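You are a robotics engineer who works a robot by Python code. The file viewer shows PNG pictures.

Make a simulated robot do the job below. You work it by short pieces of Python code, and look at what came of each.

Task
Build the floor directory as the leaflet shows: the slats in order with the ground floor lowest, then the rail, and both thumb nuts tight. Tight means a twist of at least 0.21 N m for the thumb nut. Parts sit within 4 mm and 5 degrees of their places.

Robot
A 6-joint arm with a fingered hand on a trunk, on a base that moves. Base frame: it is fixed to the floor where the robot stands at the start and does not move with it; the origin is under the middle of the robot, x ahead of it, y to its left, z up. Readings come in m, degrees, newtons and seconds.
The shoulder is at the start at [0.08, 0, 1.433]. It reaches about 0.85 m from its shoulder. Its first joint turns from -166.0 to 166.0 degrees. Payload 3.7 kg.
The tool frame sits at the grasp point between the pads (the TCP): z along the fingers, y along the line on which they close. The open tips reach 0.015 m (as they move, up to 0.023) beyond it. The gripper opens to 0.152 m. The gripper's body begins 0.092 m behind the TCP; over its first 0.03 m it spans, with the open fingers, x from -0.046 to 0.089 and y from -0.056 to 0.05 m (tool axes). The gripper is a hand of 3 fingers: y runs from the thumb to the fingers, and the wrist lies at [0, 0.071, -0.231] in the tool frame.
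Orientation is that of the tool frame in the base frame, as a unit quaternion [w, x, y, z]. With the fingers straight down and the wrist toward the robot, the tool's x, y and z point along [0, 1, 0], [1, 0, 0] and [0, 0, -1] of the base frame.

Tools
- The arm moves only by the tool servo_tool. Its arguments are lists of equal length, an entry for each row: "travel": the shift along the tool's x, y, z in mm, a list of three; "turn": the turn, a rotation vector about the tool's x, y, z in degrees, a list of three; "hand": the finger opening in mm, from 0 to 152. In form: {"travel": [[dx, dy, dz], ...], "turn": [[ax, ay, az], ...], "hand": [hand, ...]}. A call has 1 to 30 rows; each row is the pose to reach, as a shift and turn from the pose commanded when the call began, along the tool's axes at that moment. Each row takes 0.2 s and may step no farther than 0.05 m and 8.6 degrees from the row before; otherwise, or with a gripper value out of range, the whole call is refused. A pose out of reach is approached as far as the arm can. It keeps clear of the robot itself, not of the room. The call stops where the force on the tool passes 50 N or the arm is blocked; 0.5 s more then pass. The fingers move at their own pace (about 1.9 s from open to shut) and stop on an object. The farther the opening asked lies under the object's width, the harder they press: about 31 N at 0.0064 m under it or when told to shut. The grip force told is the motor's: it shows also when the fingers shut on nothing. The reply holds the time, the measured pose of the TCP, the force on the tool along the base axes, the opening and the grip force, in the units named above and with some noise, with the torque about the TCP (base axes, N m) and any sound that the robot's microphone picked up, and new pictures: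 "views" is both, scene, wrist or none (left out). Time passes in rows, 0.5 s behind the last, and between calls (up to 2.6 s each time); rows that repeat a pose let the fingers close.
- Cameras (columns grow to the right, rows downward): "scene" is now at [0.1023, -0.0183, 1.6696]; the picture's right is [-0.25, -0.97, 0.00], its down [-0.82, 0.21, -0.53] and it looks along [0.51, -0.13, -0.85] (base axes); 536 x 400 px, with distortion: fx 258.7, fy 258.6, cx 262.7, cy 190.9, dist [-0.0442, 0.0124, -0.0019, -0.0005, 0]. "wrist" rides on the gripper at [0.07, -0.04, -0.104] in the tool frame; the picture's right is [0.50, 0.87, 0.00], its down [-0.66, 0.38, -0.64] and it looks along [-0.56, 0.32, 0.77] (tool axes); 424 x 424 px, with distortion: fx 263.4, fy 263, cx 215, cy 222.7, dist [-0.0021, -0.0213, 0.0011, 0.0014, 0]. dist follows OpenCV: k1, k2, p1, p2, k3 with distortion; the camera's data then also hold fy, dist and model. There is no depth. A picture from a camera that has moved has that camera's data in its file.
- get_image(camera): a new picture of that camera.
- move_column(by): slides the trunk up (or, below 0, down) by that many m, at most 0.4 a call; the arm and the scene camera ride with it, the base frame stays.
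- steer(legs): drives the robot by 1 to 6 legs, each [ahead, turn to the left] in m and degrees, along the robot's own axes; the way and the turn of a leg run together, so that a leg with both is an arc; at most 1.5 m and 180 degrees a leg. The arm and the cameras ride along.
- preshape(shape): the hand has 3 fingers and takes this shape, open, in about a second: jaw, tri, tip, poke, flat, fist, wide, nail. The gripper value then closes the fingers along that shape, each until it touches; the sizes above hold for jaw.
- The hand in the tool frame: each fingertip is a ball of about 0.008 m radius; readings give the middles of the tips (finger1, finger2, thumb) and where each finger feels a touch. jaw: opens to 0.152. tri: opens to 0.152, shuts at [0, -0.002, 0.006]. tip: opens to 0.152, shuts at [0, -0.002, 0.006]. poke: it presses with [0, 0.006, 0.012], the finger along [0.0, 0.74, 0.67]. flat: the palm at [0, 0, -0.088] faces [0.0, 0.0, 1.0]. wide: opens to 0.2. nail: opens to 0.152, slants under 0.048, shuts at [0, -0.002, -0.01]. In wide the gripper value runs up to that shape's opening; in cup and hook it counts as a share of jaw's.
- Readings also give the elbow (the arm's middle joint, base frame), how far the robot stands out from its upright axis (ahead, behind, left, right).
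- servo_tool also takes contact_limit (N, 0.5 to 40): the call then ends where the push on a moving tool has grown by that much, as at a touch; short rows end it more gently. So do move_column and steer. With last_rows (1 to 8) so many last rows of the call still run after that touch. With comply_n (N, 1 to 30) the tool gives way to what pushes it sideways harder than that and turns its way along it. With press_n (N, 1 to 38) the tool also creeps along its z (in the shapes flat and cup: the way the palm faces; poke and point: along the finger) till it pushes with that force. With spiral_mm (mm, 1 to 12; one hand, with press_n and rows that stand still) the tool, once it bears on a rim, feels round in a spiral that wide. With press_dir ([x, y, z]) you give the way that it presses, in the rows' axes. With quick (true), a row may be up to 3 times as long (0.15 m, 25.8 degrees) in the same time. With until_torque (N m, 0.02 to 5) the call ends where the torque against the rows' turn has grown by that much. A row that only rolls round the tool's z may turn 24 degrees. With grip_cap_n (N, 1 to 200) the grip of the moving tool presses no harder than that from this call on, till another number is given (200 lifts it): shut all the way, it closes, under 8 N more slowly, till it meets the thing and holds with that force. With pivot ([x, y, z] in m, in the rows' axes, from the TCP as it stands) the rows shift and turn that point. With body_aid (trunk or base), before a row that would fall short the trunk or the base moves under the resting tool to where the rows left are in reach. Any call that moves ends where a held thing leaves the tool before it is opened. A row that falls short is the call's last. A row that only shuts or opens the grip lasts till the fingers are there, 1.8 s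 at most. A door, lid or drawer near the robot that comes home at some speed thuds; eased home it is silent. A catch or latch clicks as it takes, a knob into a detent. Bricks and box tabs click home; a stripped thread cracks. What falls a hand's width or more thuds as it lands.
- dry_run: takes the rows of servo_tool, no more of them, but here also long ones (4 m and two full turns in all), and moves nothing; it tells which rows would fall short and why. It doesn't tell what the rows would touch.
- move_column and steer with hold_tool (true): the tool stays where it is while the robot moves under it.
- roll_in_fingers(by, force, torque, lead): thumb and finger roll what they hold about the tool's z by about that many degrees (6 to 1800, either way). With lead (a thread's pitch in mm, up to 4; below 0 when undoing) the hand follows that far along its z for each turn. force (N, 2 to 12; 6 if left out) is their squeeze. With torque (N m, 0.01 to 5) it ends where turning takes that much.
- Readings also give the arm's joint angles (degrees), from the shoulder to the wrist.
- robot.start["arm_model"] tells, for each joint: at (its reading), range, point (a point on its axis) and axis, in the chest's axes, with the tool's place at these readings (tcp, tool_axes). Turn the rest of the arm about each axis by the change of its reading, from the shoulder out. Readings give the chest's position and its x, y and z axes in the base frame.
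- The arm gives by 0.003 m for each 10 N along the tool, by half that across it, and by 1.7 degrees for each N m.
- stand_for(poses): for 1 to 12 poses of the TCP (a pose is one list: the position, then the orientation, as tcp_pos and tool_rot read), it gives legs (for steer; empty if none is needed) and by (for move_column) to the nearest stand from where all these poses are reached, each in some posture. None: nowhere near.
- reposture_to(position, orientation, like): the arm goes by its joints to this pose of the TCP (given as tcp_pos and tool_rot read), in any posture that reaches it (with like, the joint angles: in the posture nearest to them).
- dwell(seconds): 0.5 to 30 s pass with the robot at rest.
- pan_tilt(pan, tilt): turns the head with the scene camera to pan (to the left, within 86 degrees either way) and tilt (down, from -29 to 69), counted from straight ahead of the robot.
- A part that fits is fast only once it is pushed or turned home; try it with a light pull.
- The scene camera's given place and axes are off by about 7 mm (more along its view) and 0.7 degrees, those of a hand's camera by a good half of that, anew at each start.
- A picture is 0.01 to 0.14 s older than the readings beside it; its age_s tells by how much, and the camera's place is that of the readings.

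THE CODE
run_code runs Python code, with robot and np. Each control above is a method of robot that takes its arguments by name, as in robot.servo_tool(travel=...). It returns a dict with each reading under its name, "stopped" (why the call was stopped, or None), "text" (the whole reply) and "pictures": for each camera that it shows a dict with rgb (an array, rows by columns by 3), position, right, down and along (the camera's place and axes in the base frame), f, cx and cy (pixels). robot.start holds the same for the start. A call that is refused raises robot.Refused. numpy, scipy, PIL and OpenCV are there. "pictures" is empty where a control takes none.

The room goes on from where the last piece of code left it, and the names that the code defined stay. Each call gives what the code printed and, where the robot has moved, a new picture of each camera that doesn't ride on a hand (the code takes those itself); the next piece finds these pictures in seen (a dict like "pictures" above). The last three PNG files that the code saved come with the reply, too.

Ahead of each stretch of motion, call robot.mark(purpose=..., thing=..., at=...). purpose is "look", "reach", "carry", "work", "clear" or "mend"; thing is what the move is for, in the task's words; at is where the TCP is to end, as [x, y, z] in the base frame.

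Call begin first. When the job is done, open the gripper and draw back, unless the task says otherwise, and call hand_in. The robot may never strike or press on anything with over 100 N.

Request:
begin()

```text
The code runs in /workdir/runs/start0.
clock: 0.0
tcp_pos: [0.5243, 0.293, 1.0851]
tool_rot: [0.0, 0.707, 0.707, -0.001]
ft_force: [-0.5, 0.6, 0.2]
moment: [0.0, 0.0, 0.0]
gripper_width: 0.152
finger_force: 0.1
shape: jaw
fingertips: [[0.0725, 0.0428, 0.0059], [-0.073, 0.0418, 0.0063], [-0.0006, -0.0839, 0.0063]]
joint angles: [-29.7, 77.8, 0.0, 2.3, 20.5, -114.8, 32.5]
elbow: [0.3759, 0.1684, 1.3932]
trunk travel left (down, up): [-0.794, 0.046]
robot x, y, heading: [0.0007, -0.0026, -0.0]
stands out: [0.656, 0.268, 0.389, 0.304]
chest position: [0.0002, -0.0002, 1.433]
chest axes: [[1.0, 0.0, 0.0], [0.0, 1.0, -0.0001], [0.0, 0.0001, 1.0]]
head pan, tilt: [-14.4, 58.2]
at 0 s; pictures: scene
```

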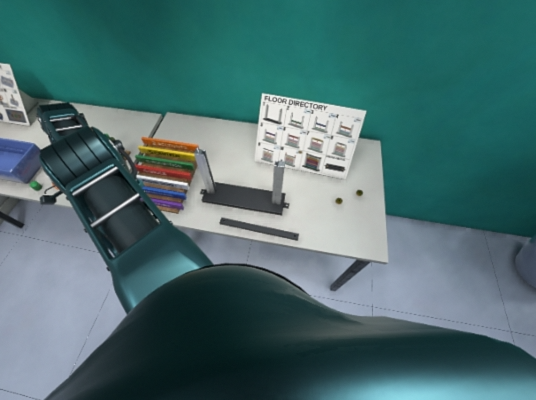

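```python
import cv2, json
from PIL import Image
print(robot.start.keys())
print(robot.start['arm_model'])
p=robot.get_image(camera='scene')
print(p.keys()); print(p['text'])
s=p['pictures']['scene']; print({k:v for k,v in s.items() if k!='rgb'})
w=robot.get_image(camera='wrist')['pictures']['wrist']; print({k:v for k,v in w.items() if k!='rgb'})
def save(img,name,box=None,k=3):
    if isinstance(img,dict): img=img['rgb']
    if box: img=img[box[1]:box[3],box[0]:box[2]]
    img=cv2.resize(np.ascontiguousarray(img),None,fx=k,fy=k,interpolation=cv2.INTER_CUBIC)
    Image.fromarray(img).save(name)
save(s,'a.png',(110,80,400,270),4)
save(w,'b.png',None,2)
```

```text
dict_keys(['stopped', 'text', 'clock', 'tcp_pos', 'tool_rot', 'ft_force', 'moment', 'gripper_width', 'finger_force', 'shape', 'fingertips', 'joint angles', 'elbow', 'trunk travel left (down, up)', 'robot x, y, heading', 'stands out', 'chest position', 'chest axes', 'head pan, tilt', 'pictures', 'arm_model'])
{'at': [-29.72, 77.78, 0.0, 2.29, 20.55, -114.81, 32.54], 'range': [[-164.0, 164.0], [-66.0, 124.0], [0.0, 0.0], [2.0, 147.0], [-164.0, 164.0], [-115.0, 55.0], [-172.0, 172.0]], 'point': [[0.0799, -0.0002, 0.0983], [0.0799, -0.0002, 0.0001], [0.1668, 0.0495, -0.0216], [0.3761, 0.1689, -0.0379], [0.4425, 0.2068, -0.0869], [0.5947, 0.2937, -0.1175], [0.5496, 0.2936, -0.1711]], 'axis': [[0.0, 0.0001, -1.0], [0.4958, -0.8685, -0.0001], [0.0, 0.0, 0.0], [0.4958, -0.8685, -0.0001], [0.8555, 0.4884, -0.1724], [0.4117, -0.8432, -0.3458], [-0.6442, -0.0008, -0.7648]], 'slides': [False, False, False, False, False, False, False], 'tcp': [0.5236, 0.2935, -0.348], 'tool_axes': [[-0.0003, 1.0, -0.0009], [1.0, 0.0003, -0.0019], [-0.0019, -0.0009, -1.0]]}
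dict_keys(['stopped', 'text', 'taken', 'pictures'])
taken
{'position': array([ 0.1023, -0.0183,  1.6696]), 'right': array([-2.489e-01, -9.685e-01,  1.000e-04]), 'down': array([-0.8228,  0.2114, -0.5276]), 'along': array([ 0.5109, -0.1314, -0.8495]), 'f': 258.7, 'cx': 262.7, 'cy': 190.9, 'fy': 258.6, 'dist': array([-0.0442,  0.0124, -0.0019, -0.0005,  0.    ]), 'model': 'radial', 'age_s': 0.027}
{'position': array([0.4842, 0.3633, 1.189 ]), 'right': array([ 0.8649,  0.5018, -0.0029]), 'down': array([ 0.3859, -0.6614,  0.6431]), 'along': array([ 0.3209, -0.5574, -0.7657]), 'f': 263.4, 'cx': 215.0, 'cy': 222.7, 'fy': 263.0, 'dist': array([-0.0021, -0.0213,  0.0011,  0.0014,  0.    ]), 'model': 'radial', 'age_s': 0.032}
at 0 s; pictures: a.png, b.png
```

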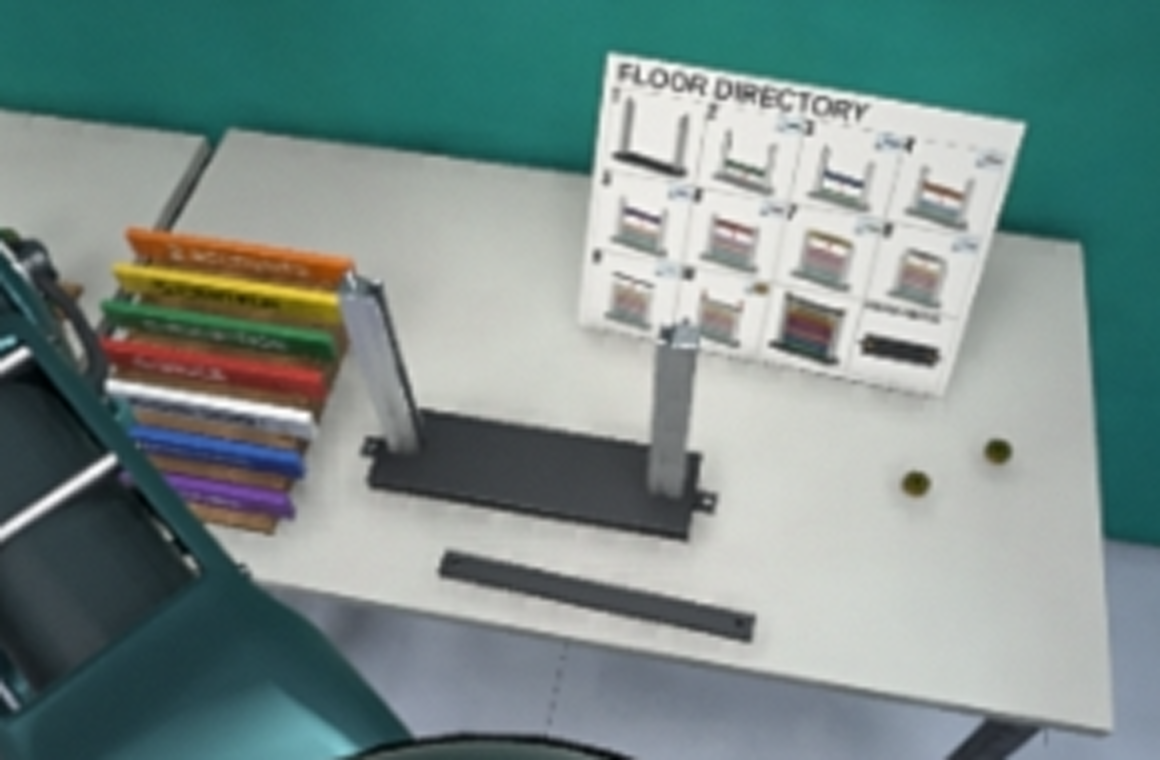

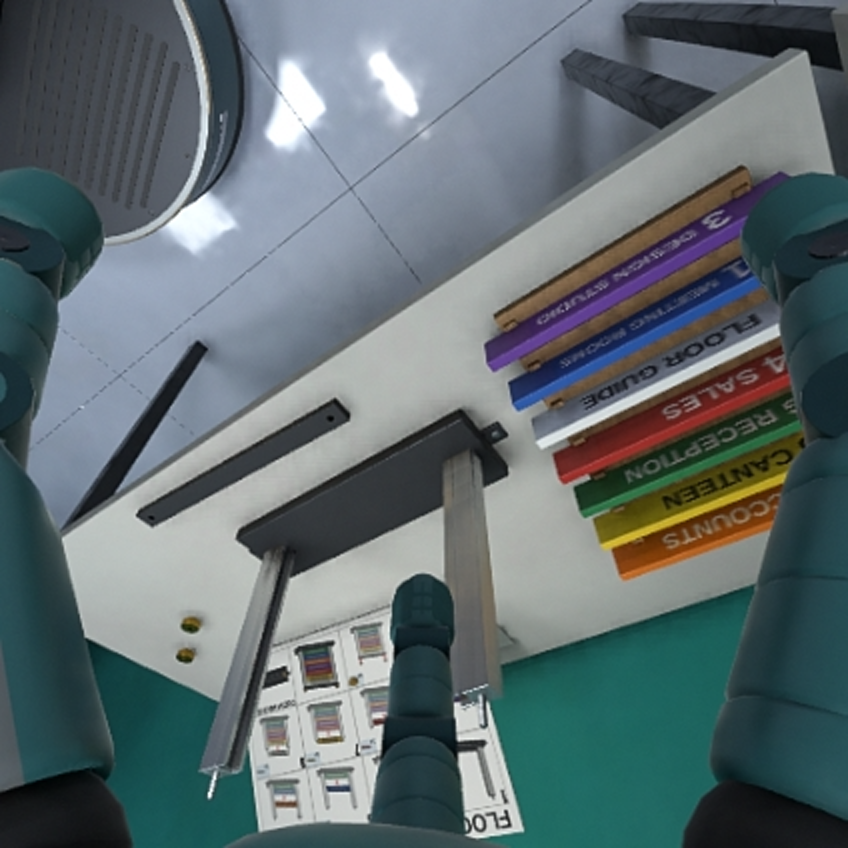

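```python
from scipy.spatial.transform import Rotation as Rot
from scipy.optimize import least_squares
np.set_printoptions(precision=4,suppress=True)
def grab(cam,n=6):
    ps=[robot.get_image(camera=cam)['pictures'][cam] for i in range(n)]
    d=dict(ps[-1]); d['rgb']=np.clip(np.mean([p['rgb'].astype(float) for p in ps],0)+.5,0,255).astype(np.uint8)
    d['position']=np.mean([p['position'] for p in ps],0)
    return d
def KD(c): return np.array([[c['f'],0,c['cx']],[0,c['fy'],c['cy']],[0,0,1]]),np.array(c['dist'])
def RC(c):
    M=np.stack([c['right'],c['down'],c['along']],1); u,_,vt=np.linalg.svd(M); return u@vt
def ray(c,uv):
    K,D=KD(c); x=cv2.undistortPoints(np.array([[uv]],float),K,D)[0,0]
    d=RC(c)@np.array([x[0],x[1],1]); return d/np.linalg.norm(d)
def proj(c,P):
    K,D=KD(c); P=np.atleast_2d(np.array(P,float)); X=(P-c['position'])@RC(c)
    return cv2.projectPoints(X.reshape(-1,1,3),np.zeros(3),np.zeros(3),K,D)[0].reshape(-1,2)
def onz(c,uv,z):
    d=ray(c,uv); return c['position']+d*(z-c['position'][2])/d[2]
def tri(obs):
    A=np.zeros((3,3));b=np.zeros(3)
    for c,uv in obs:
        d=ray(c,uv);M=np.eye(3)-np.outer(d,d);A+=M;b+=M@c['position']
    P=np.linalg.solve(A,b)
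    return P,[ (proj(c,P)[0]-np.array(uv)).round(1) for c,uv in obs]
def view(c,name,box=None,k=3,pts=None,grid=20,gamma=1.0):
    img=c['rgb'] if isinstance(c,dict) else c
    if box is None: box=(0,0,img.shape[1],img.shape[0])
    x0,y0,x1,y1=[int(v) for v in box]
    x0=max(x0,0);y0=max(y0,0)
    im=cv2.resize(np.ascontiguousarray(img[y0:y1,x0:x1]),None,fx=k,fy=k,interpolation=cv2.INTER_CUBIC)
    if gamma!=1: im=(255*(im/255.)**gamma).astype(np.uint8)
    f=lambda u,v:(int(round((u-x0+.5)*k-.5)),int(round((v-y0+.5)*k-.5)))
    if grid:
        for u in range((x0//grid+1)*grid,x1,grid):
            X=f(u,0)[0]; cv2.line(im,(X,0),(X,8),(255,0,255),1); cv2.putText(im,str(u),(X-12,20),0,.38,(255,0,255),1)
        for v in range((y0//grid+1)*grid,y1,grid):
            Y=f(0,v)[1]; cv2.line(im,(0,Y),(8,Y),(255,0,255),1); cv2.putText(im,str(v),(10,Y+4),0,.38,(255,0,255),1)
    if pts is not None:
        for u,v in pts:
            if abs(u)<1e4 and abs(v)<1e4: cv2.drawMarker(im,f(u,v),(255,0,0),cv2.MARKER_CROSS,7,1)
    Image.fromarray(im).save(name)
S0=grab('scene',12);W0=grab('wrist',12)
view(S0,'a.png',(250,85,375,185),8,grid=10)
view(S0,'b.png',(125,130,310,250),6,grid=10)
view(W0,'c.png',(50,150,300,424),4,grid=20)
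```

```text
at 0 s; pictures: a.png, b.png, c.png
```

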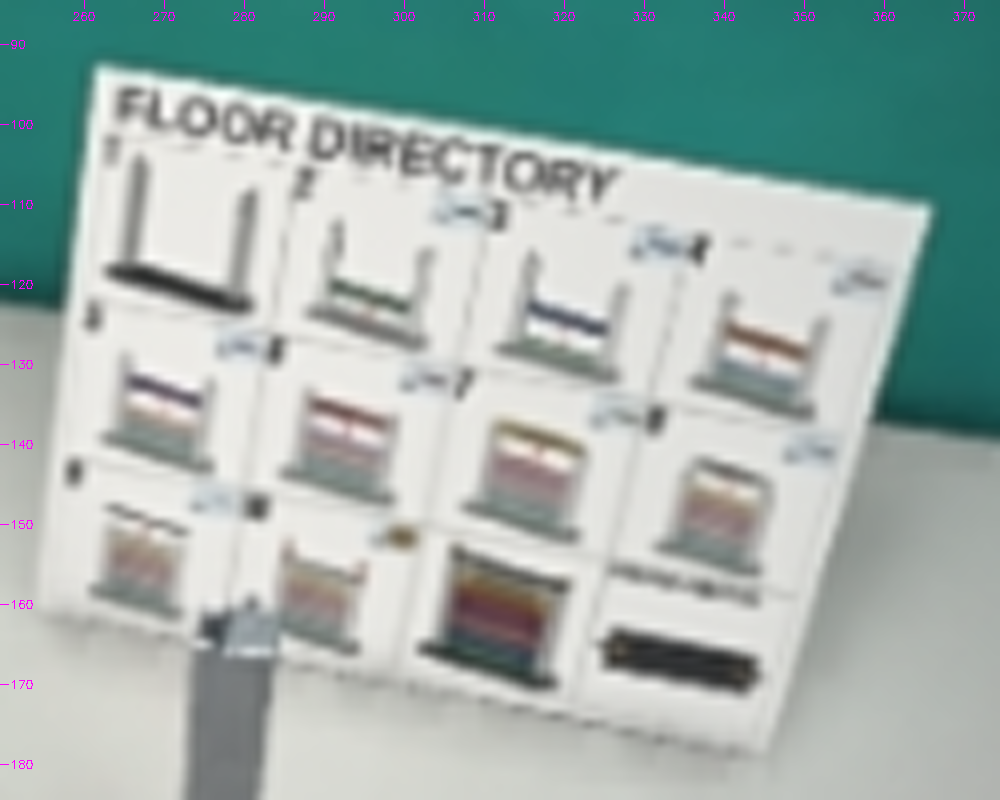

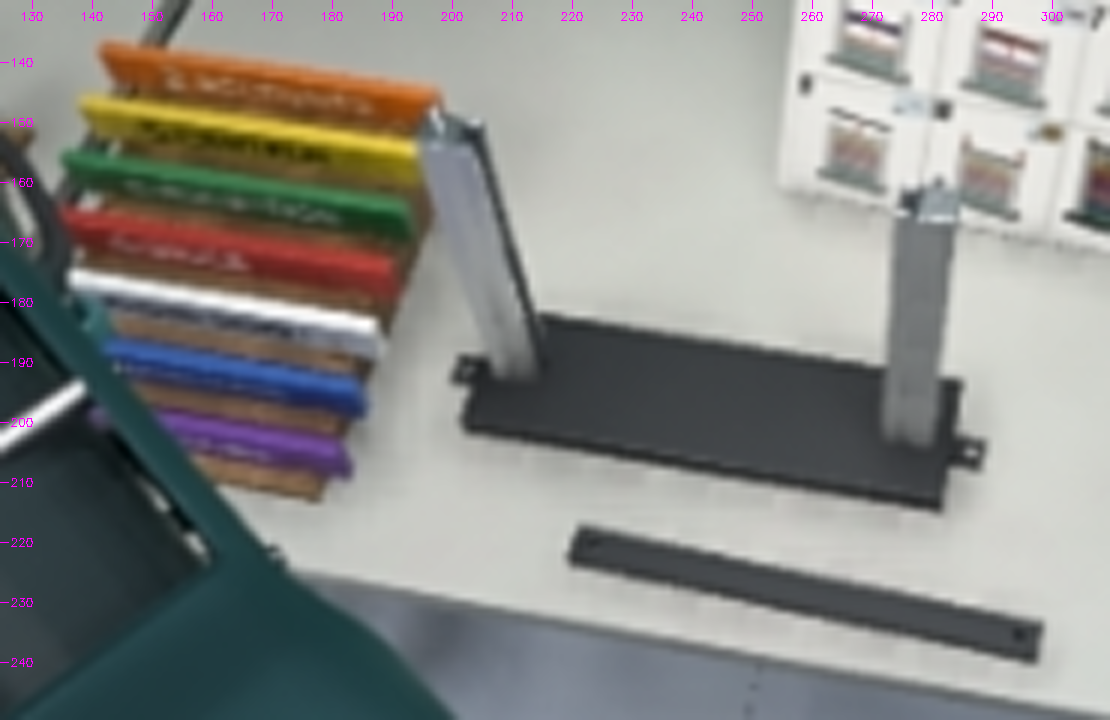

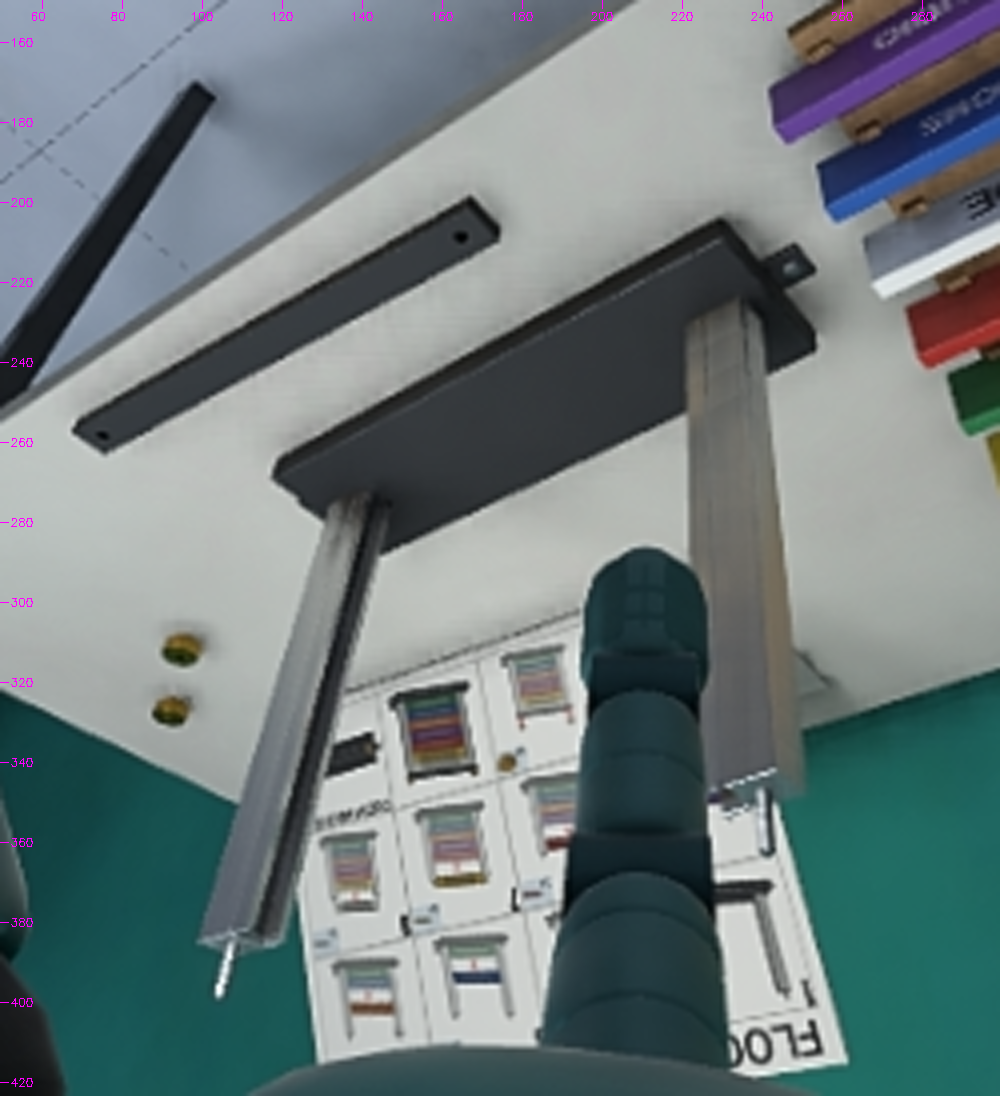

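```python
def sb(x,y): return (125+(x+.5)/6-.5,130+(y+.5)/6-.5)
def wc(x,y): return (50+(x+.5)/4-.5,150+(y+.5)/4-.5)
pairs={'railholeL':(sb(592,541),wc(461,237)),'railholeR':(sb(1019,634),wc(103,436)),
'tabL':(sb(466,371),wc(791,267)),
'studRtip':(sb(938,184),wc(218,996)),'studLtip':(sb(436,108),wc(768,853)),
'purpleRtop':(sb(350,453),wc(785,140)),'blueRtop':(sb(365,388),wc(835,220)),'whiteRtop':(sb(378,326),wc(880,296)),'redR':(sb(393,265),wc(926,366)),
'nut1':((338.6,200.5),wc(181,652)),'nut2':((359.2,192.4),wc(171,712)),
'baseFLtop':(sb(463,425),wc(720,234)),'baseFRtop':(sb(943,503),wc(275,477)),'baseBL':(sb(480,308),wc(815,350))}
for k,(a,b) in pairs.items(): print(k,*tri([(S0,a),(W0,b)]))
view(W0,'a.png',(230,70,424,300),5,grid=20)
view(W0,'b.png',(85,340,145,410),12,grid=10)
view(W0,'c.png',(210,320,270,380),12,grid=10)
```

```text
railholeL [0.561  0.0232 0.7518] [array([-0.1,  0.7]), array([0.8, 1.1])]
railholeR [ 0.4299 -0.2257  0.755 ] [array([-0.1,  0.5]), array([0.5, 0.6])]
tabL [0.7247 0.0866 0.7378] [array([-0. , -0.2]), array([-0.2, -0.2])]
studRtip [ 0.5812 -0.1999  1.035 ] [array([-0.1, -0.6]), array([-0.6, -0.9])]
studLtip [0.7052 0.0489 1.0316] [array([-0.5, -1.2]), array([-2.3, -2.5])]
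purpleRtop [0.6619 0.1665 0.7671] [array([ 0. , -0.5]), array([-0.7, -0.9])]
blueRtop [0.7004 0.1491 0.7826] [array([-0. , -0.6]), array([-0.8, -1. ])]
whiteRtop [0.7359 0.1327 0.8003] [array([-0.1, -0.7]), array([-1. , -1.1])]
redR [0.7744 0.1158 0.8133] [array([-0.2, -0.7]), array([-1.1, -1.1])]
nut1 [ 0.5303 -0.4489  0.7537] [array([0. , 0.1]), array([0.1, 0.2])]
nut2 [ 0.5456 -0.5496  0.7516] [array([0. , 0.2]), array([0.1, 0.2])]
baseFLtop [0.6744 0.093  0.7489] [array([ 0. , -0.2]), array([-0.2, -0.2])]
baseFRtop [ 0.5312 -0.2062  0.7566] [array([-0.,  0.]), array([0. , 0.1])]
baseBL [0.7507 0.0666 0.7721] [array([-0. , -0.1]), array([-0.1, -0.1])]
at 0 s; pictures: a.png, b.png, c.png
```

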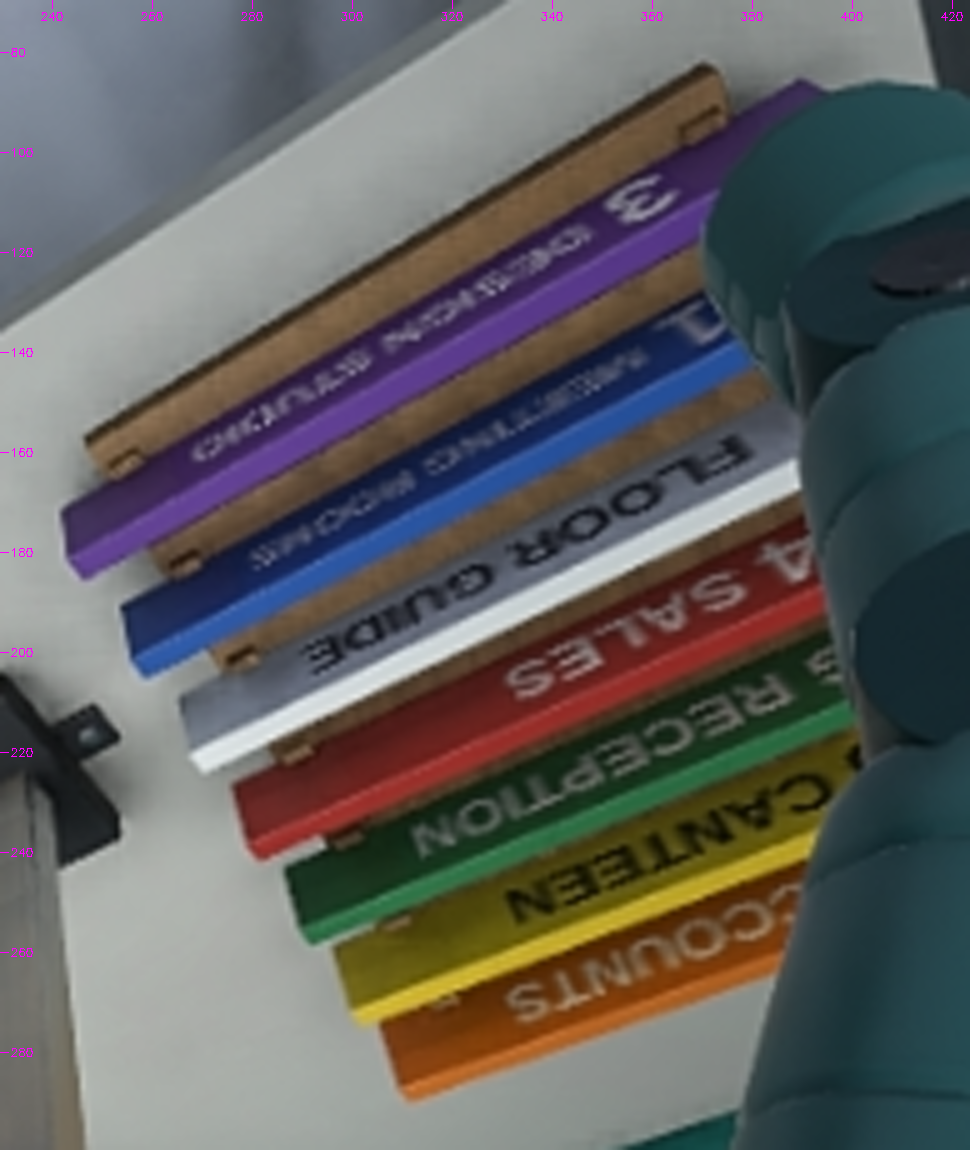

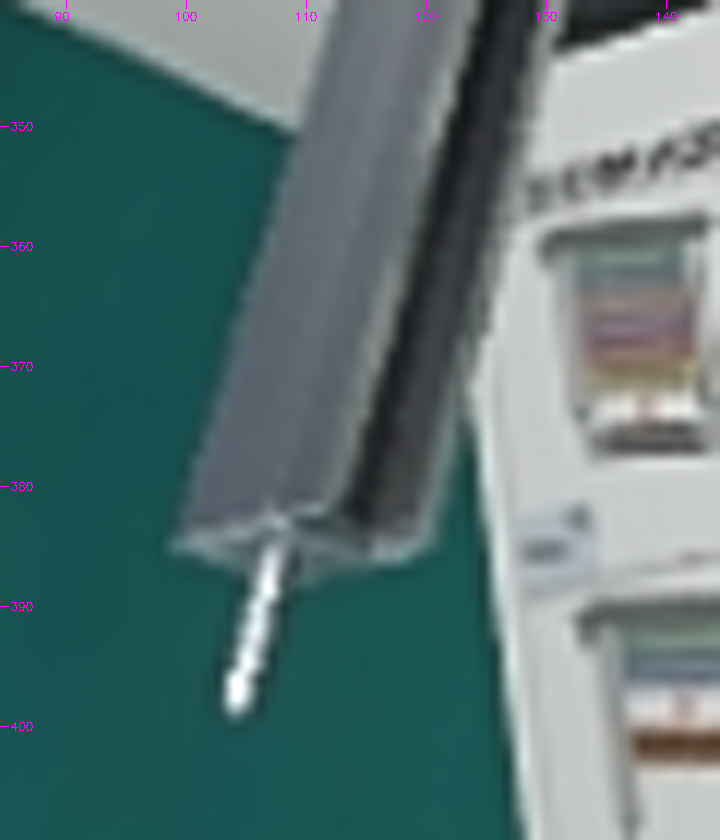

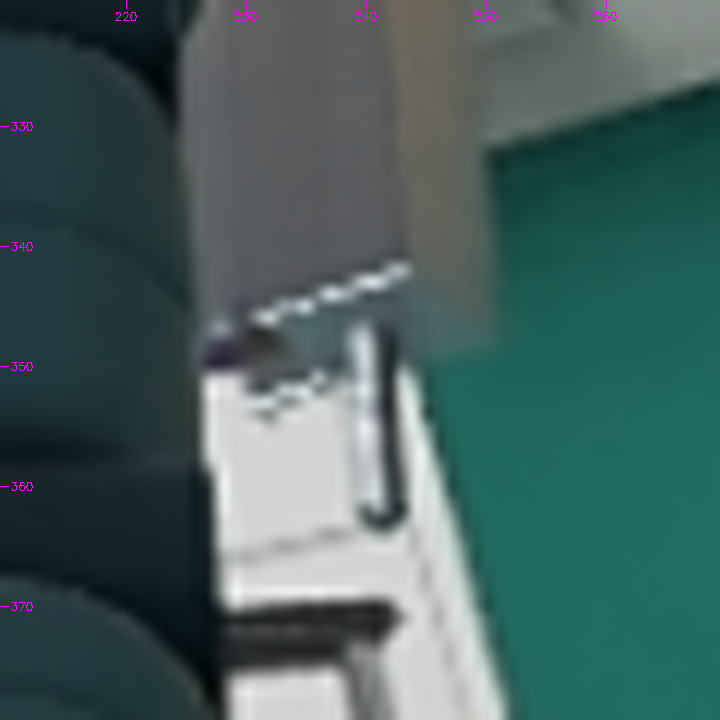

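```python
AM=robot.start['arm_model']
q0=np.array(AM['at']);AX=np.array(AM['axis']);PT=np.array(AM['point']);RNG=np.array(AM['range'])
T0=np.eye(4);T0[:3,:3]=np.array(AM['tool_axes']).T;T0[:3,3]=AM['tcp']
u_,_,vt_=np.linalg.svd(T0[:3,:3]);T0[:3,:3]=u_@vt_
JI=[0,1,3,4,5,6]
def fk(q,full=False):
    T=np.eye(4);pts=[]
    for i in JI:
        pts.append((T@np.r_[PT[i],1])[:3])
        R=Rot.from_rotvec(AX[i]/np.linalg.norm(AX[i])*np.radians(q[i]-q0[i])).as_matrix()
        M=np.eye(4);M[:3,:3]=R;M[:3,3]=PT[i]-R@PT[i];T=T@M
    return (T@T0,pts) if full else T@T0
def ik(p,R,qs):
    def res(x):
        q=np.zeros(7);q[JI]=x;T=fk(q)
        return np.r_[T[:3,3]-p,0.2*Rot.from_matrix(T[:3,:3]@R.T).as_rotvec()]
    x0=np.clip(np.array(qs)[JI],RNG[JI,0]+1e-3,RNG[JI,1]-1e-3)
    r=least_squares(res,x0,bounds=(RNG[JI,0],RNG[JI,1]),x_scale=50,xtol=1e-8,ftol=1e-10,gtol=1e-12,max_nfev=60)
    q=np.zeros(7);q[JI]=r.x
    return q,np.linalg.norm(r.fun)
def Rz(a): return Rot.from_euler('z',a,degrees=True).as_matrix()
Rdown=np.array([[0,1,0],[1,0,0],[0,0,-1.]]).T
def q2R(q): return Rot.from_quat([q[1],q[2],q[3],q[0]]).as_matrix()
def R2q(R):
    x=Rot.from_matrix(R).as_quat(); return [x[3],x[0],x[1],x[2]]
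zt=0.742
ang=-26.0
U=Rz(ang)[:,0];V=Rz(ang)[:,1]
def uv(P): return np.array([P@U,P@V,P[2]])
for n,px in dict(edgeR=(387.5,262),backR=(380.5,140.5),edge1=(173,225.5),edge2=(260,240),backL=(167,112),leafBL=(254,161),leafBR=(345,179),legtop=(363,262)).items(): print(n,uv(onz(S0,px,zt)))
for n,px in dict(c=(402,25),e1=(31,264),e2=(250,125)).items(): print(n,uv(onz(W0,px,zt)))
print('leaf top',uv(tri([(S0,(261.3,92.5)),(W0,wc(847,1062))])[0]))
for k,(a,b) in pairs.items(): print(k,uv(tri([(S0,a),(W0,b)])[0]))
def wa(x,y): return (230+(x+.5)/5-.5,70+(y+.5)/5-.5)
print('orange',uv(tri([(S0,sb(440,92)),(W0,wa(410,1101))])[0]))
print('green',uv(tri([(S0,sb(410,203)),(W0,wa(314,944))])[0]))
print(fk(q0,True))
```

```text
edgeR [ 0.4559 -0.3637  0.742 ]
backR [ 1.0609 -0.3588  0.742 ]
edge1 [0.437  0.4561 0.742 ]
edge2 [0.4479 0.11   0.742 ]
backL [1.0411 0.7348 0.742 ]
leafBL [0.8132 0.2149 0.742 ]
leafBR [ 0.7962 -0.1958  0.742 ]
legtop [ 0.4387 -0.2749  0.742 ]
c [0.4332 0.7419 0.742 ]
e1 [ 0.438 -0.145  0.742]
e2 [0.4403 0.498  0.742 ]
leaf top [0.9574 0.2107 1.0055]
railholeL [0.4941 0.2668 0.7518]
railholeR [ 0.4853 -0.0144  0.755 ]
tabL [0.6134 0.3955 0.7378]
studRtip [0.61   0.0751 1.035 ]
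studLtip [0.6124 0.353  1.0316]
purpleRtop [0.522  0.4398 0.7671]
blueRtop [0.5642 0.441  0.7826]
whiteRtop [0.6033 0.4419 0.8003]
redR [0.6453 0.4435 0.8133]
nut1 [ 0.6734 -0.171   0.7537]
nut2 [ 0.7313 -0.2548  0.7516]
baseFLtop [0.5653 0.3792 0.7489]
baseFRtop [0.5679 0.0475 0.7566]
baseBL [0.6455 0.3889 0.7721]
orange [0.7697 0.4457 0.8529]
green [0.69   0.4447 0.8254]
(array([[-0.0003,  1.    , -0.0019,  0.5236],
       [ 1.    ,  0.0003, -0.0009,  0.2935],
       [-0.0009, -0.0019, -1.    , -0.348 ],
       [ 0.    ,  0.    ,  0.    ,  1.    ]]), [array([ 0.0799, -0.0002,  0.0983]), array([ 0.0799, -0.0002,  0.0001]), array([ 0.3761,  0.1689, -0.0379]), array([ 0.4425,  0.2068, -0.0869]), array([ 0.5947,  0.2937, -0.1175]), array([ 0.5496,  0.2936, -0.1711])])
at 0 s; pictures: none, as the robot has not moved
```

```python
Rw=Rz(ang+180)@Rdown
def W(u,v,z): return u*U+v*V+np.array([0,0,z])
# chest frame aligned with table: evaluate in uv coordinates
Rt=Rz(180)@Rdown
def evalpath(pts,su,sv,sz,seed,R=Rt):
    q=np.array(seed,float);qs=[];err=0
    for p in pts:
        q,e=ik(np.array(p)-np.array([su-0.08,sv,sz]),R,q);qs.append(q);err=max(err,e)
    return np.array(qs),err
def lin(a,b,n): return [np.array(a)+(np.array(b)-np.array(a))*t for t in np.linspace(0,1,n)]
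path=lin([.61,.214,1.08],[.61,.214,.785],4)[::-1]+lin([.61,.3,1.08],[.61,.57,1.08],4)+lin([.52,.57,1.0],[.52,.57,.755],3)+lin([.6,.57,.79],[.77,.57,.845],3)+[[.77,.57,.95],[.7,.5,1.08]]
for su in (0.17,0.22):
  for sv in (0.3,0.4,0.5,0.6):
    for sz in (1.05,1.15,1.25,1.35):
        best=None
        for seed in ([0,90,0,60,0,-30,0],[0,90,0,60,90,-30,-90],[0,90,0,60,-90,-30,90]):
            qs,e=evalpath(path,su,sv,sz,seed)
            sc=(e>1e-3,np.abs(np.diff(qs,axis=0)).max())
            if best is None or sc<best[0]: best=(sc,qs,e)
        sc,qs,e=best
        print(su,sv,sz,'err %.3f'%e,'step %.0f'%sc[1],'min',qs.min(0)[JI].round(),'max',qs.max(0)[JI].round())
```

```text
0.17 0.3 1.05 err 0.108 step 61 min [ -53.   33.   13.  -55. -115. -172.] max [  25.  107.  119.   40.  -74. -154.]
0.17 0.3 1.15 err 0.099 step 40 min [ -50.   23.   32.  -45. -115. -172.] max [  23.   77.  119.   33.  -66. -147.]
0.17 0.3 1.25 err 0.063 step 49 min [ -45.   15.   13.  -32. -115. -172.] max [  20.   69.  121.   23.  -45. -138.]
0.17 0.3 1.35 err 0.139 step 52 min [ -43.    8.    2.  -24. -114.  164.] max [ 13.  85. 120.  24. -14. 172.]
0.17 0.4 1.05 err 0.107 step 62 min [ -50.   27.   30.  -67. -115.  165.] max [ 31. 107. 133.  29. -89. 172.]
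0.17 0.4 1.15 err 0.107 step 32 min [ -45.   12.   58.  -52. -115.  160.] max [ 31.  71. 132.  29. -75. 172.]
0.17 0.4 1.25 err 0.100 step 32 min [ -34.    6.   46.  -27. -115. -172.] max [  33.   58.  132.   32.  -61. -151.]
0.17 0.4 1.35 err 0.100 step 45 min [ -31.    5.   13.  -23. -114. -172.] max [  29.   57.  125.   21.  -32. -142.]
0.17 0.5 1.05 err 0.204 step 61 min [ -14.   44.    2.  -11. -115. -172.] max [  45.  111.  103.   45.  -65. -165.]
0.17 0.5 1.15 err 0.100 step 30 min [ -29.    7.   68.  -40. -115.  150.] max [ 39.  73. 143.  30. -81. 172.]
0.17 0.5 1.25 err 0.133 step 30 min [ -14.    0.   58.  -14. -115. -172.] max [  42.   57.  142.   34.  -61. -167.]
0.17 0.5 1.35 err 0.193 step 27 min [ -16.   46.    2.  -27.  -80. -172.] max [  25.   86.    2.   -7.  -15. -145.]
0.17 0.6 1.05 err 0.155 step 44 min [   3.   19.   67.   -1. -115. -172.] max [  52.   88.  146.   69.  -94. -147.]
0.17 0.6 1.15 err 0.161 step 32 min [   1.    6.   70.   -6. -115. -172.] max [  51.   71.  146.   41.  -73. -172.]
0.17 0.6 1.25 err 0.213 step 22 min [   0.   57.    2.  -29.  -91. -172.] max [  33.   96.    2.   -6.  -25. -172.]
0.17 0.6 1.35 err 0.200 step 27 min [   0.   46.    2.  -35.  -79. -172.] max [  34.   86.    2.   -7.   -5. -172.]
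0.22 0.3 1.05 err 0.160 step 95 min [ -50.   29.    2.  -32. -115. -172.] max [  38.  111.  132.   64.  -67. -130.]
0.22 0.3 1.15 err 0.155 step 57 min [ -63.   18.   66.  -64. -115.  161.] max [ 16.  68. 133.  15. -79. 172.]
0.22 0.3 1.25 err 0.082 step 34 min [ -52.    6.   50.  -39. -115. -172.] max [  25.   57.  137.   32.  -66. -135.]
0.22 0.3 1.35 err 0.066 step 46 min [ -50.    4.   13.  -33. -115. -172.] max [  20.   57.  132.   19.  -38. -123.]
0.22 0.4 1.05 err 0.245 step 90 min [ -26.   34.    2.   -6. -115.  163.] max [ 38. 121. 121.  41. -68. 172.]
0.22 0.4 1.15 err 0.127 step 56 min [ -49.    8.   78.  -51. -115. -172.] max [  43.   68.  142.   52.  -88. -156.]
0.22 0.4 1.25 err 0.105 step 29 min [ -41.   -0.   69.  -34. -115. -172.] max [  40.   52.  142.   42.  -71. -147.]
0.22 0.4 1.35 err 0.105 step 36 min [ -37.   -2.   49.  -26. -115. -172.] max [  35.   41.  134.   29.  -49. -137.]
0.22 0.5 1.05 err 0.249 step 53 min [ -10.   42.    2.   -1. -115.  156.] max [ 47. 121. 104.  43. -71. 172.]
0.22 0.5 1.15 err 0.141 step 52 min [ -25.    1.   86.  -28. -115. -172.] max [  51.   65.  147.   52.  -91. -161.]
0.22 0.5 1.25 err 0.141 step 31 min [ -19.   -8.   78.  -16. -115. -172.] max [  49.   51.  147.   43.  -64. -164.]
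0.22 0.5 1.35 err 0.141 step 32 min [ -17.  -10.   61.  -23. -115. -172.] max [  45.   41.  143.   32.  -40. -159.]
0.22 0.6 1.05 err 0.156 step 48 min [   4.   12.   75.    3. -115. -172.] max [  57.   86.  147.   94. -105. -125.]
0.22 0.6 1.15 err 0.172 step 42 min [  -1.   -2.   88.   -7. -115. -172.] max [  56.   68.  147.   59.  -83. -161.]
0.22 0.6 1.25 err 0.246 step 21 min [   0.   54.    2.  -30.  -96. -172.] max [  36.   96.    2.   -5.  -30. -172.]
0.22 0.6 1.35 err 0.231 step 27 min [   0.   43.    2.  -37.  -85. -172.] max [  36.   85.    2.   -7.   -6. -172.]
at 0 s; pictures: none, as the robot has not moved
```

```python
for px in [(0,0),(0,60),(0,100),(40,0),(60,120),(110,50)]: print(px,onz(W0,px,0.3),ray(W0,px))
print(proj(W0,[[0.1,0,0.7],[0.15,0,0.7],[0.2,0,0.7],[0.2,0,0.9],[0.25,0,0.9],[0.1,0,0.5],[0.0,0,0.3]]))
Ra=Rdown.copy()
def report(path,su,sv,sz,R,seeds):
    best=None
    for seed in seeds:
        qs,e=evalpath(path,su,sv,sz,seed,R)
        sc=(round(e,3),np.abs(np.diff(qs,axis=0)).max())
        if best is None or sc<best[0]: best=(sc,qs,e)
    sc,qs,e=best
    if e<0.02: print(su,sv,sz,'err %.3f'%e,'step %.0f'%sc[1],'min',qs.min(0)[JI].round(),'max',qs.max(0)[JI].round())
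print('away')
for su in (0.25,0.30,0.35):
  for sv in (0.35,0.45,0.55):
    for sz in (1.2,1.3,1.38):
        report(path,su,sv,sz,Ra,[[0,60,0,60,0,-70,0]])
print('toward')
for su in (0.2,0.27):
  for sv in (0.1,0.17,0.65,0.72):
    for sz in (1.15,1.25,1.35):
        report(path,su,sv,sz,Rt,[[0,60,0,60,90,-30,90],[0,60,0,60,-90,-30,-90],[0,60,0,60,90,30,90],[0,60,0,60,-90,30,-90]])
```

```text
(0, 0) [-0.0325  0.1005  0.3   ] [-0.4868 -0.2476 -0.8377]
(0, 60) [-0.0135 -0.0585  0.3   ] [-0.4514 -0.3825 -0.8062]
(0, 100) [-0.004  -0.1851  0.3   ] [-0.4234 -0.4756 -0.771 ]
(40, 0) [0.07  0.149 0.3  ] [-0.4126 -0.2135 -0.8855]
(60, 120) [ 0.1822 -0.1562  0.3   ] [-0.2814 -0.4841 -0.8285]
(110, 50) [0.2714 0.1244 0.3   ] [-0.2252 -0.2528 -0.9409]
[[-65.5315 101.4776]
 [-38.5379 113.4136]
 [-10.7231 125.7009]
 [-99.9437 182.4427]
 [-63.7315 196.9539]
 [ -0.6283  75.285 ]
 [  6.6669  42.537 ]]
away
toward
at 0 s; pictures: none, as the robot has not moved
```

```python
rng=np.random.default_rng(0)
def allik(p,R,n=25):
    out=[]
    for i in range(n):
        s=rng.uniform(RNG[:,0],RNG[:,1]); q,e=ik(p,R,s)
        if e<1e-3 and not any(np.abs(q-o).max()<2 for o in out): out.append(q)
    return out
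for R,nm in((Ra,'away'),(Rt,'toward')):
  for p in ([.61,.214,.785],[.61,.214,1.08],[.52,.57,.755],[.52,.57,1.0],[.77,.57,.845]):
    print(nm,p,[q[JI].round() for q in allik(np.array(p)-np.array([0.3-0.08,0.4,1.3]),R)])
print(robot.stand_for(poses=[list(W(*p))+R2q(Rz(ang)@Rdown) for p in ([.61,.214,.785],[.61,.214,1.08],[.52,.57,.755],[.69,.57,.9],[.77,.57,.845])]))
print(robot.stand_for(poses=[list(W(*p))+R2q(Rw) for p in ([.61,.214,.785],[.61,.214,1.08],[.52,.57,.755],[.69,.57,.9],[.77,.57,.845])]))
```

```text
away [0.61, 0.214, 0.785] []
away [0.61, 0.214, 1.08] []
away [0.52, 0.57, 0.755] []
away [0.52, 0.57, 1.0] []
away [0.77, 0.57, 0.845] []
toward [0.61, 0.214, 0.785] [array([ 38.,   2., 108.,  24., -77., 144.])]
toward [0.61, 0.214, 1.08] []
toward [0.52, 0.57, 0.755] [array([ -49.,  -12.,  115.,  -30.,  -76., -131.])]
toward [0.52, 0.57, 1.0] []
toward [0.77, 0.57, 0.845] [array([ -23.,   26.,   87.,  -15.,  -75., -158.])]
{'stopped': None, 'text': 'legs: None\nby: None', 'legs': None, 'by': None, 'pictures': {}}
{'stopped': None, 'text': 'legs: [[0.0, 26.6], [0.5031, 0.0], [0.0, -11.6]]\nby: 0.0', 'legs': [[0.0, 26.6], [0.5031, 0.0], [0.0, -11.6]], 'by': 0.0, 'pictures': {}}
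at 0 s; pictures: scene
```

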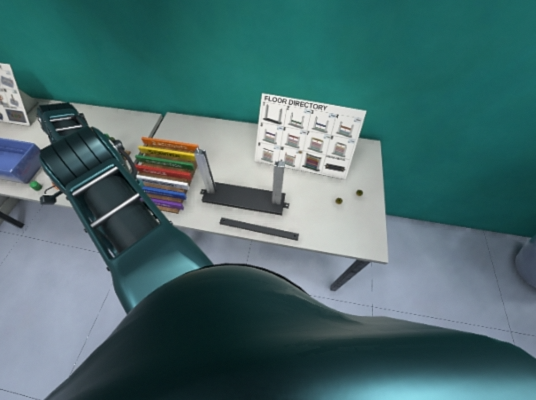

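```python
SH=np.array([0.0799,-0.0002,0.0001])
wt=T0[:3,:3].T@(PT[5]-T0[:3,3]); print('wrist in tool',wt)
e1=PT[3]-PT[1]; e2=PT[5]-PT[3]; L1=np.linalg.norm(e1);L2=np.linalg.norm(e2)
pit=lambda e:np.degrees(np.arctan2(e[2],np.hypot(e[0],e[1])))
p1o,p2o=pit(e1),pit(e2); az0=np.degrees(np.arctan2(e1[1],e1[0]))
nrm=lambda a:np.array(a,float)/np.linalg.norm(a)
def RA(i,d): return Rot.from_rotvec(nrm(AX[i])*np.radians(d)).as_matrix()
def sang(a,b,n):
    a=a-n*(a@n);b=b-n*(b@n);return np.degrees(np.arctan2(np.cross(a,b)@n,a@b))
wrap=lambda a:(a+180)%360-180
def aik(p,R):
    w=p+R@wt-SH; d=np.linalg.norm(w)
    if d>L1+L2-1e-3: return None
    az=np.degrees(np.arctan2(w[1],w[0]));pl=pit(w)
    a1=np.degrees(np.arccos((L1*L1+d*d-L2*L2)/(2*L1*d)));a2=np.degrees(np.arccos(np.clip((L2*L2+d*d-L1*L1)/(2*L2*d),-1,1)))
    q=q0.copy();q[0]=q0[0]-(az-az0);q[1]=q0[1]+(pl-a1-p1o);q[3]=q0[3]+(pl+a2-p2o)-(pl-a1-p1o)
    R3=RA(0,q[0]-q0[0])@RA(1,q[1]-q0[1])@RA(3,q[3]-q0[3])
    Rr=R3.T@R@T0[:3,:3].T
    a5,a6,a7=nrm(AX[4]),nrm(AX[5]),nrm(AX[6])
    t=Rr@a7; q[5]=-np.degrees(np.arccos(np.clip(t@a5,-1,1)))
    m=RA(5,q[5]-q0[5])@a7; d5=sang(m,t,a5); q[4]=wrap(q0[4]+d5)
    R7=(RA(4,d5)@RA(5,q[5]-q0[5])).T@Rr
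    q[6]=wrap(q0[6]+np.degrees(Rot.from_matrix(R7).as_rotvec()@a7))
    return q
print(aik(T0[:3,3],T0[:3,:3]),q0)
qq=aik(np.array([.39,-.186,-.515]),Rt);print(qq,fk(qq))
def margin(qs):
    m=np.minimum(qs-RNG[:,0],RNG[:,1]-qs)[:,JI].min(0); m[2]=min(qs[:,3].min()-20,147-qs[:,3].max()); return m
def Ry(a): return Rot.from_euler('y',a,degrees=True).as_matrix()
def Rx(a): return Rot.from_euler('x',a,degrees=True).as_matrix()
path=[[.61,.214,.785],[.61,.214,.93],[.61,.214,1.075],[.58,.38,1.05],[.52,.57,.85],[.52,.57,.755],[.77,.57,.845],[.77,.57,.92],[.72,.45,1.06]]
def score(path,su,sv,sz,R):
    qs=[aik(np.array(p)-np.array([su-0.08,sv,sz]),R) for p in path]
    if any(q is None for q in qs): return None
    qs=np.array(qs)
    if np.ptp(qs[:,6])>200: return None
    return margin(qs),qs
for lean in (-20,-10,0,10,20):
    out=[]
    for su in np.arange(.18,.36,.03):
        for sv in np.arange(.1,.76,.03):
            for sz in np.arange(1.25,1.48,.03):
                r=score(path,su,sv,sz,Rt@Ry(lean))
                if r: out.append((r[0].min(),su,sv,sz,r[0].round()))
    out.sort(key=lambda x:-x[0])
    print(lean)
    for o in out[:4]: print('  ',np.round(o[:4],2),o[4])
```

```text
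wrist in tool [-0.      0.0707 -0.2306]
[ -29.7201   68.0528    0.       24.6723   23.3697 -126.559    38.0329] [ -29.72   77.78    0.      2.29   20.55 -114.81   32.54]
[ 37.8085   1.6729   0.     108.1371  23.8051 -77.3938 143.7701] [[ 0.    -1.    -0.     0.39 ]
 [-1.    -0.     0.    -0.186]
 [-0.     0.    -1.    -0.515]
 [ 0.     0.     0.     1.   ]]
-20
   [-7.94  0.33  0.13  1.37] [ 92.  51.  -6. 124.  -8.  -6.]
   [-15.16   0.21   0.19   1.25] [112.  62.   4. 136. -15.  -7.]
   [-15.2    0.27   0.16   1.31] [102.  62.   5. 134. -15.  -8.]
   [-16.26   0.33   0.1    1.34] [ 91.  51.  -7. 125. -16.   6.]
-10
   [-4.78  0.33  0.58  1.4 ] [101.  37.  12. 119.  -3.  -5.]
   [-5.83  0.27  0.58  1.37] [108.  48.   4. 119.  -2.  -6.]
   [-6.09  0.3   0.58  1.37] [105.  42.  18. 121.  -5.  -6.]
   [-6.62  0.24  0.58  1.34] [110.  52.   9. 121.  -3.  -7.]
0
   [-2.14  0.33  0.61  1.4 ] [102.  36.  14. 122.  -1.  -2.]
   [-2.17  0.3   0.64  1.37] [103.  44.   6. 121.  -2.   1.]
   [-2.4   0.3   0.61  1.4 ] [105.  42.   9. 120.   2.  -2.]
   [-2.97  0.27  0.61  1.37] [108.  47.  16. 124.  -0.  -3.]
10
   [1.88 0.3  0.67 1.37] [104.  43.  13. 124.   2.   4.]
   [0.75 0.33 0.67 1.4 ] [101.  38.   1. 117.   5.   4.]
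   [-0.51  0.27  0.67  1.34] [107.  48.  16. 128.  -1.   3.]
   [-0.91  0.33  0.67  1.37] [101.  38.  16. 125.  -1.   5.]
20
   [5.02 0.33 0.7  1.37] [101.  37.  15. 125.   6.   5.]
   [4.53 0.3  0.73 1.34] [103.  45.   8. 124.   5.  10.]
   [3.99 0.27 0.7  1.34] [108.  47.  18. 129.   5.   4.]
   [3.75 0.3  0.7  1.37] [104.  42.  13. 124.   8.   4.]
at 0 s; pictures: none, as the robot has not moved
```

```python
path=[[.61,.214,.785],[.61,.214,.93],[.61,.214,1.052],[.55,.25,1.052],[.52,.57,.85],[.52,.57,.755],[.77,.57,.845],[.77,.57,.90]]
def search(path,R,n=3,sus=np.arange(.18,.36,.04),svs=np.arange(.1,.76,.04)):
    out=[]
    for su in sus:
        for sv in svs:
            for sz in np.arange(1.27,1.48,.04):
                r=score(path,su,sv,sz,R)
                if r: out.append((r[0].min(),su,sv,sz,r[0].round()))
    out.sort(key=lambda x:-x[0])
    for o in out[:n]: print('  ',np.round(o[:4],2),o[4])
for yaw,lean,tilt in ((0,0,0),(0,10,0),(0,0,10),(0,0,20),(0,10,10),(0,20,10),(60,0,0),(-60,0,0),(-30,0,0)):
    R=Ry(-tilt)@Rz(yaw)@Rt@Ry(lean)
    print(yaw,lean,tilt,'z',R[:,2]); search(path,R)
```

```text
0 0 0 z [ 0.  0. -1.]
   [1.27 0.22 0.66 1.27] [106.  58.   4. 126.   2.   1.]
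   [1.23 0.26 0.66 1.31] [102.  51.   7. 125.   1.   2.]
   [-0.35  0.34  0.62  1.39] [ 95.  35.  18. 122.  -0.  -0.]
0 10 0 z [-0.     -0.1736 -0.9848]
   [4.14 0.26 0.7  1.31] [102.  51.   4. 126.   7.   7.]
   [3.85 0.34 0.7  1.35] [ 93.  40.  13. 124.   4.   9.]
   [3.54 0.34 0.74 1.31] [ 91.  44.   6. 123.   4.  14.]
0 0 10 z [ 0.1736  0.     -0.9848]
   [5.51 0.3  0.66 1.35] [ 93.  40.  10. 110.   7.   6.]
   [3.41 0.26 0.66 1.31] [ 98.  45.  11. 114.   7.   3.]
   [3.33 0.34 0.66 1.35] [ 88.  34.  13. 111.   3.   6.]
0 0 20 z [ 0.342   0.     -0.9397]
code8:16: RuntimeWarning: invalid value encountered in arccos
  a1=np.degrees(np.arccos((L1*L1+d*d-L2*L2)/(2*L1*d)));a2=np.degrees(np.arccos(np.clip((L2*L2+d*d-L1*L1)/(2*L2*d),-1,1)))
numpy/linalg/_linalg.py:2431: RuntimeWarning: invalid value encountered in det
  r = _umath_linalg.det(a, signature=signature)
Traceback (most recent call last):
  File "code9", line 14, in <module>
    print(yaw,lean,tilt,'z',R[:,2]); search(path,R)
                                     ~~~~~~^^^^^^^^
  File "code9", line 8, in search
    r=score(path,su,sv,sz,R)
  File "code8", line 34, in score
    qs=[aik(np.array(p)-np.array([su-0.08,sv,sz]),R) for p in path]
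        ~~~^^^^^^^^^^^^^^^^^^^^^^^^^^^^^^^^^^^^^^^^^
  File "code8", line 24, in aik
    q[6]=wrap(q0[6]+np.degrees(Rot.from_matrix(R7).as_rotvec()@a7))
                               ~~~~~~~~~~~~~~~^^^^
numpy.linalg.LinAlgError: SVD did not converge
at 0 s; pictures: none, as the robot has not moved
```

```python
_aik=aik
def aik(p,R):
    if np.linalg.norm(p+R@wt-SH)<0.12: return None
    return _aik(p,R)
for yaw,lean,tilt in ((0,0,20),(0,10,10),(0,20,10),(60,0,0),(-60,0,0),(-30,0,0)):
    R=Ry(-tilt)@Rz(yaw)@Rt@Ry(lean)
    print(yaw,lean,tilt,'z',R[:,2]); search(path,R)
```

```text
0 0 20 z [ 0.342   0.     -0.9397]
   [9.31 0.34 0.66 1.35] [ 83.  31.  16. 100.   9.  11.]
   [8.55 0.34 0.7  1.31] [ 82.  39.   9. 100.   9.  14.]
   [7.2  0.26 0.7  1.27] [ 92.  45.   7. 101.  13.   9.]
0 10 10 z [ 0.171  -0.1736 -0.9698]
   [9.37 0.34 0.7  1.35] [ 88.  34.  13. 112.   9.  10.]
   [8.59 0.34 0.74 1.31] [ 87.  41.   9. 111.   9.  15.]
   [8.01 0.3  0.7  1.31] [ 93.  40.   8. 116.   9.   8.]
0 20 10 z [ 0.1632 -0.342  -0.9254]
   [12.58  0.34  0.74  1.35] [ 88.  35.  13. 107.  17.  13.]
   [10.25  0.3   0.74  1.31] [ 93.  40.  10. 115.  16.  11.]
   [8.54 0.22 0.74 1.27] [102.  52.  11. 117.  19.   9.]
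60 0 0 z [ 0.  0. -1.]
   [-8.32  0.34  0.3   1.47] [109.  59.   6. 114.  -8.  -2.]
   [-10.49   0.34   0.26   1.43] [104.  61.  -2. 113. -10.  -8.]
   [-11.93   0.3    0.3    1.43] [115.  63.   7. 111. -12.   6.]
-60 0 0 z [ 0.  0. -1.]
   [7.51 0.3  0.46 1.43] [121.  58.  11. 123.  10.   8.]
   [7.01 0.3  0.42 1.43] [115.  63.   7. 122.   7.  12.]
   [6.15 0.34 0.42 1.47] [108.  59.   6. 122.  11.  12.]
-30 0 0 z [ 0.  0. -1.]
   [-1.78  0.3   0.34  1.43] [105.  62.  -1. 121.   9.  -2.]
   [-3.24  0.34  0.34  1.47] [ 98.  50.  -1. 119.  21.  -3.]
   [-4.81  0.26  0.38  1.39] [115.  67.   4. 124.   1.  -5.]
at 0 s; pictures: none, as the robot has not moved
```

```python
view(W0,'a.png',(260,0,424,100),6,grid=20)
view(W0,'b.png',(0,0,160,160),5,grid=20)
view(S0,'c.png',(0,50,160,250),5,grid=20)
for px in [(280.5,33),(287,24),(283,38),(311,9),(320,1),(313,16),(99,170),(103,173)]: print(px,uv(onz(W0,px,0.0)))
for px in [(122,50),(115,20),(118,80),(100,103),(55,122)]: print(px,[onz(W0,px,z) for z in (0.05,0.15,0.3)])
```

```text
(280.5, 33) [0.4762 0.6904 0.    ]
(287, 24) [0.4641 0.722  0.    ]
(283, 38) [0.4956 0.6914 0.    ]
(311, 9) [0.4699 0.8119 0.    ]
(320, 1) [0.4653 0.8473 0.    ]
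(313, 16) [0.4931 0.8101 0.    ]
(99, 170) [ 0.4862 -0.3149  0.    ]
(103, 173) [ 0.5092 -0.3114  0.    ]
(122, 50) [array([0.2502, 0.079 , 0.05  ]), array([0.2708, 0.104 , 0.15  ]), array([0.3016, 0.1414, 0.3   ])]
(115, 20) [array([0.1998, 0.1545, 0.05  ]), array([0.2248, 0.1729, 0.15  ]), array([0.2622, 0.2004, 0.3   ])]
(118, 80) [array([ 0.2683, -0.0265,  0.05  ]), array([0.2873, 0.0077, 0.15  ]), array([0.3157, 0.0591, 0.3   ])]
(100, 103) [array([ 0.2297, -0.1473,  0.05  ]), array([ 0.252 , -0.1025,  0.15  ]), array([ 0.2856, -0.0352,  0.3   ])]
(55, 122) [array([ 0.0798, -0.322 ,  0.05  ]), array([ 0.1153, -0.2618,  0.15  ]), array([ 0.1685, -0.1716,  0.3   ])]
at 0 s; pictures: a.png, b.png, c.png
```

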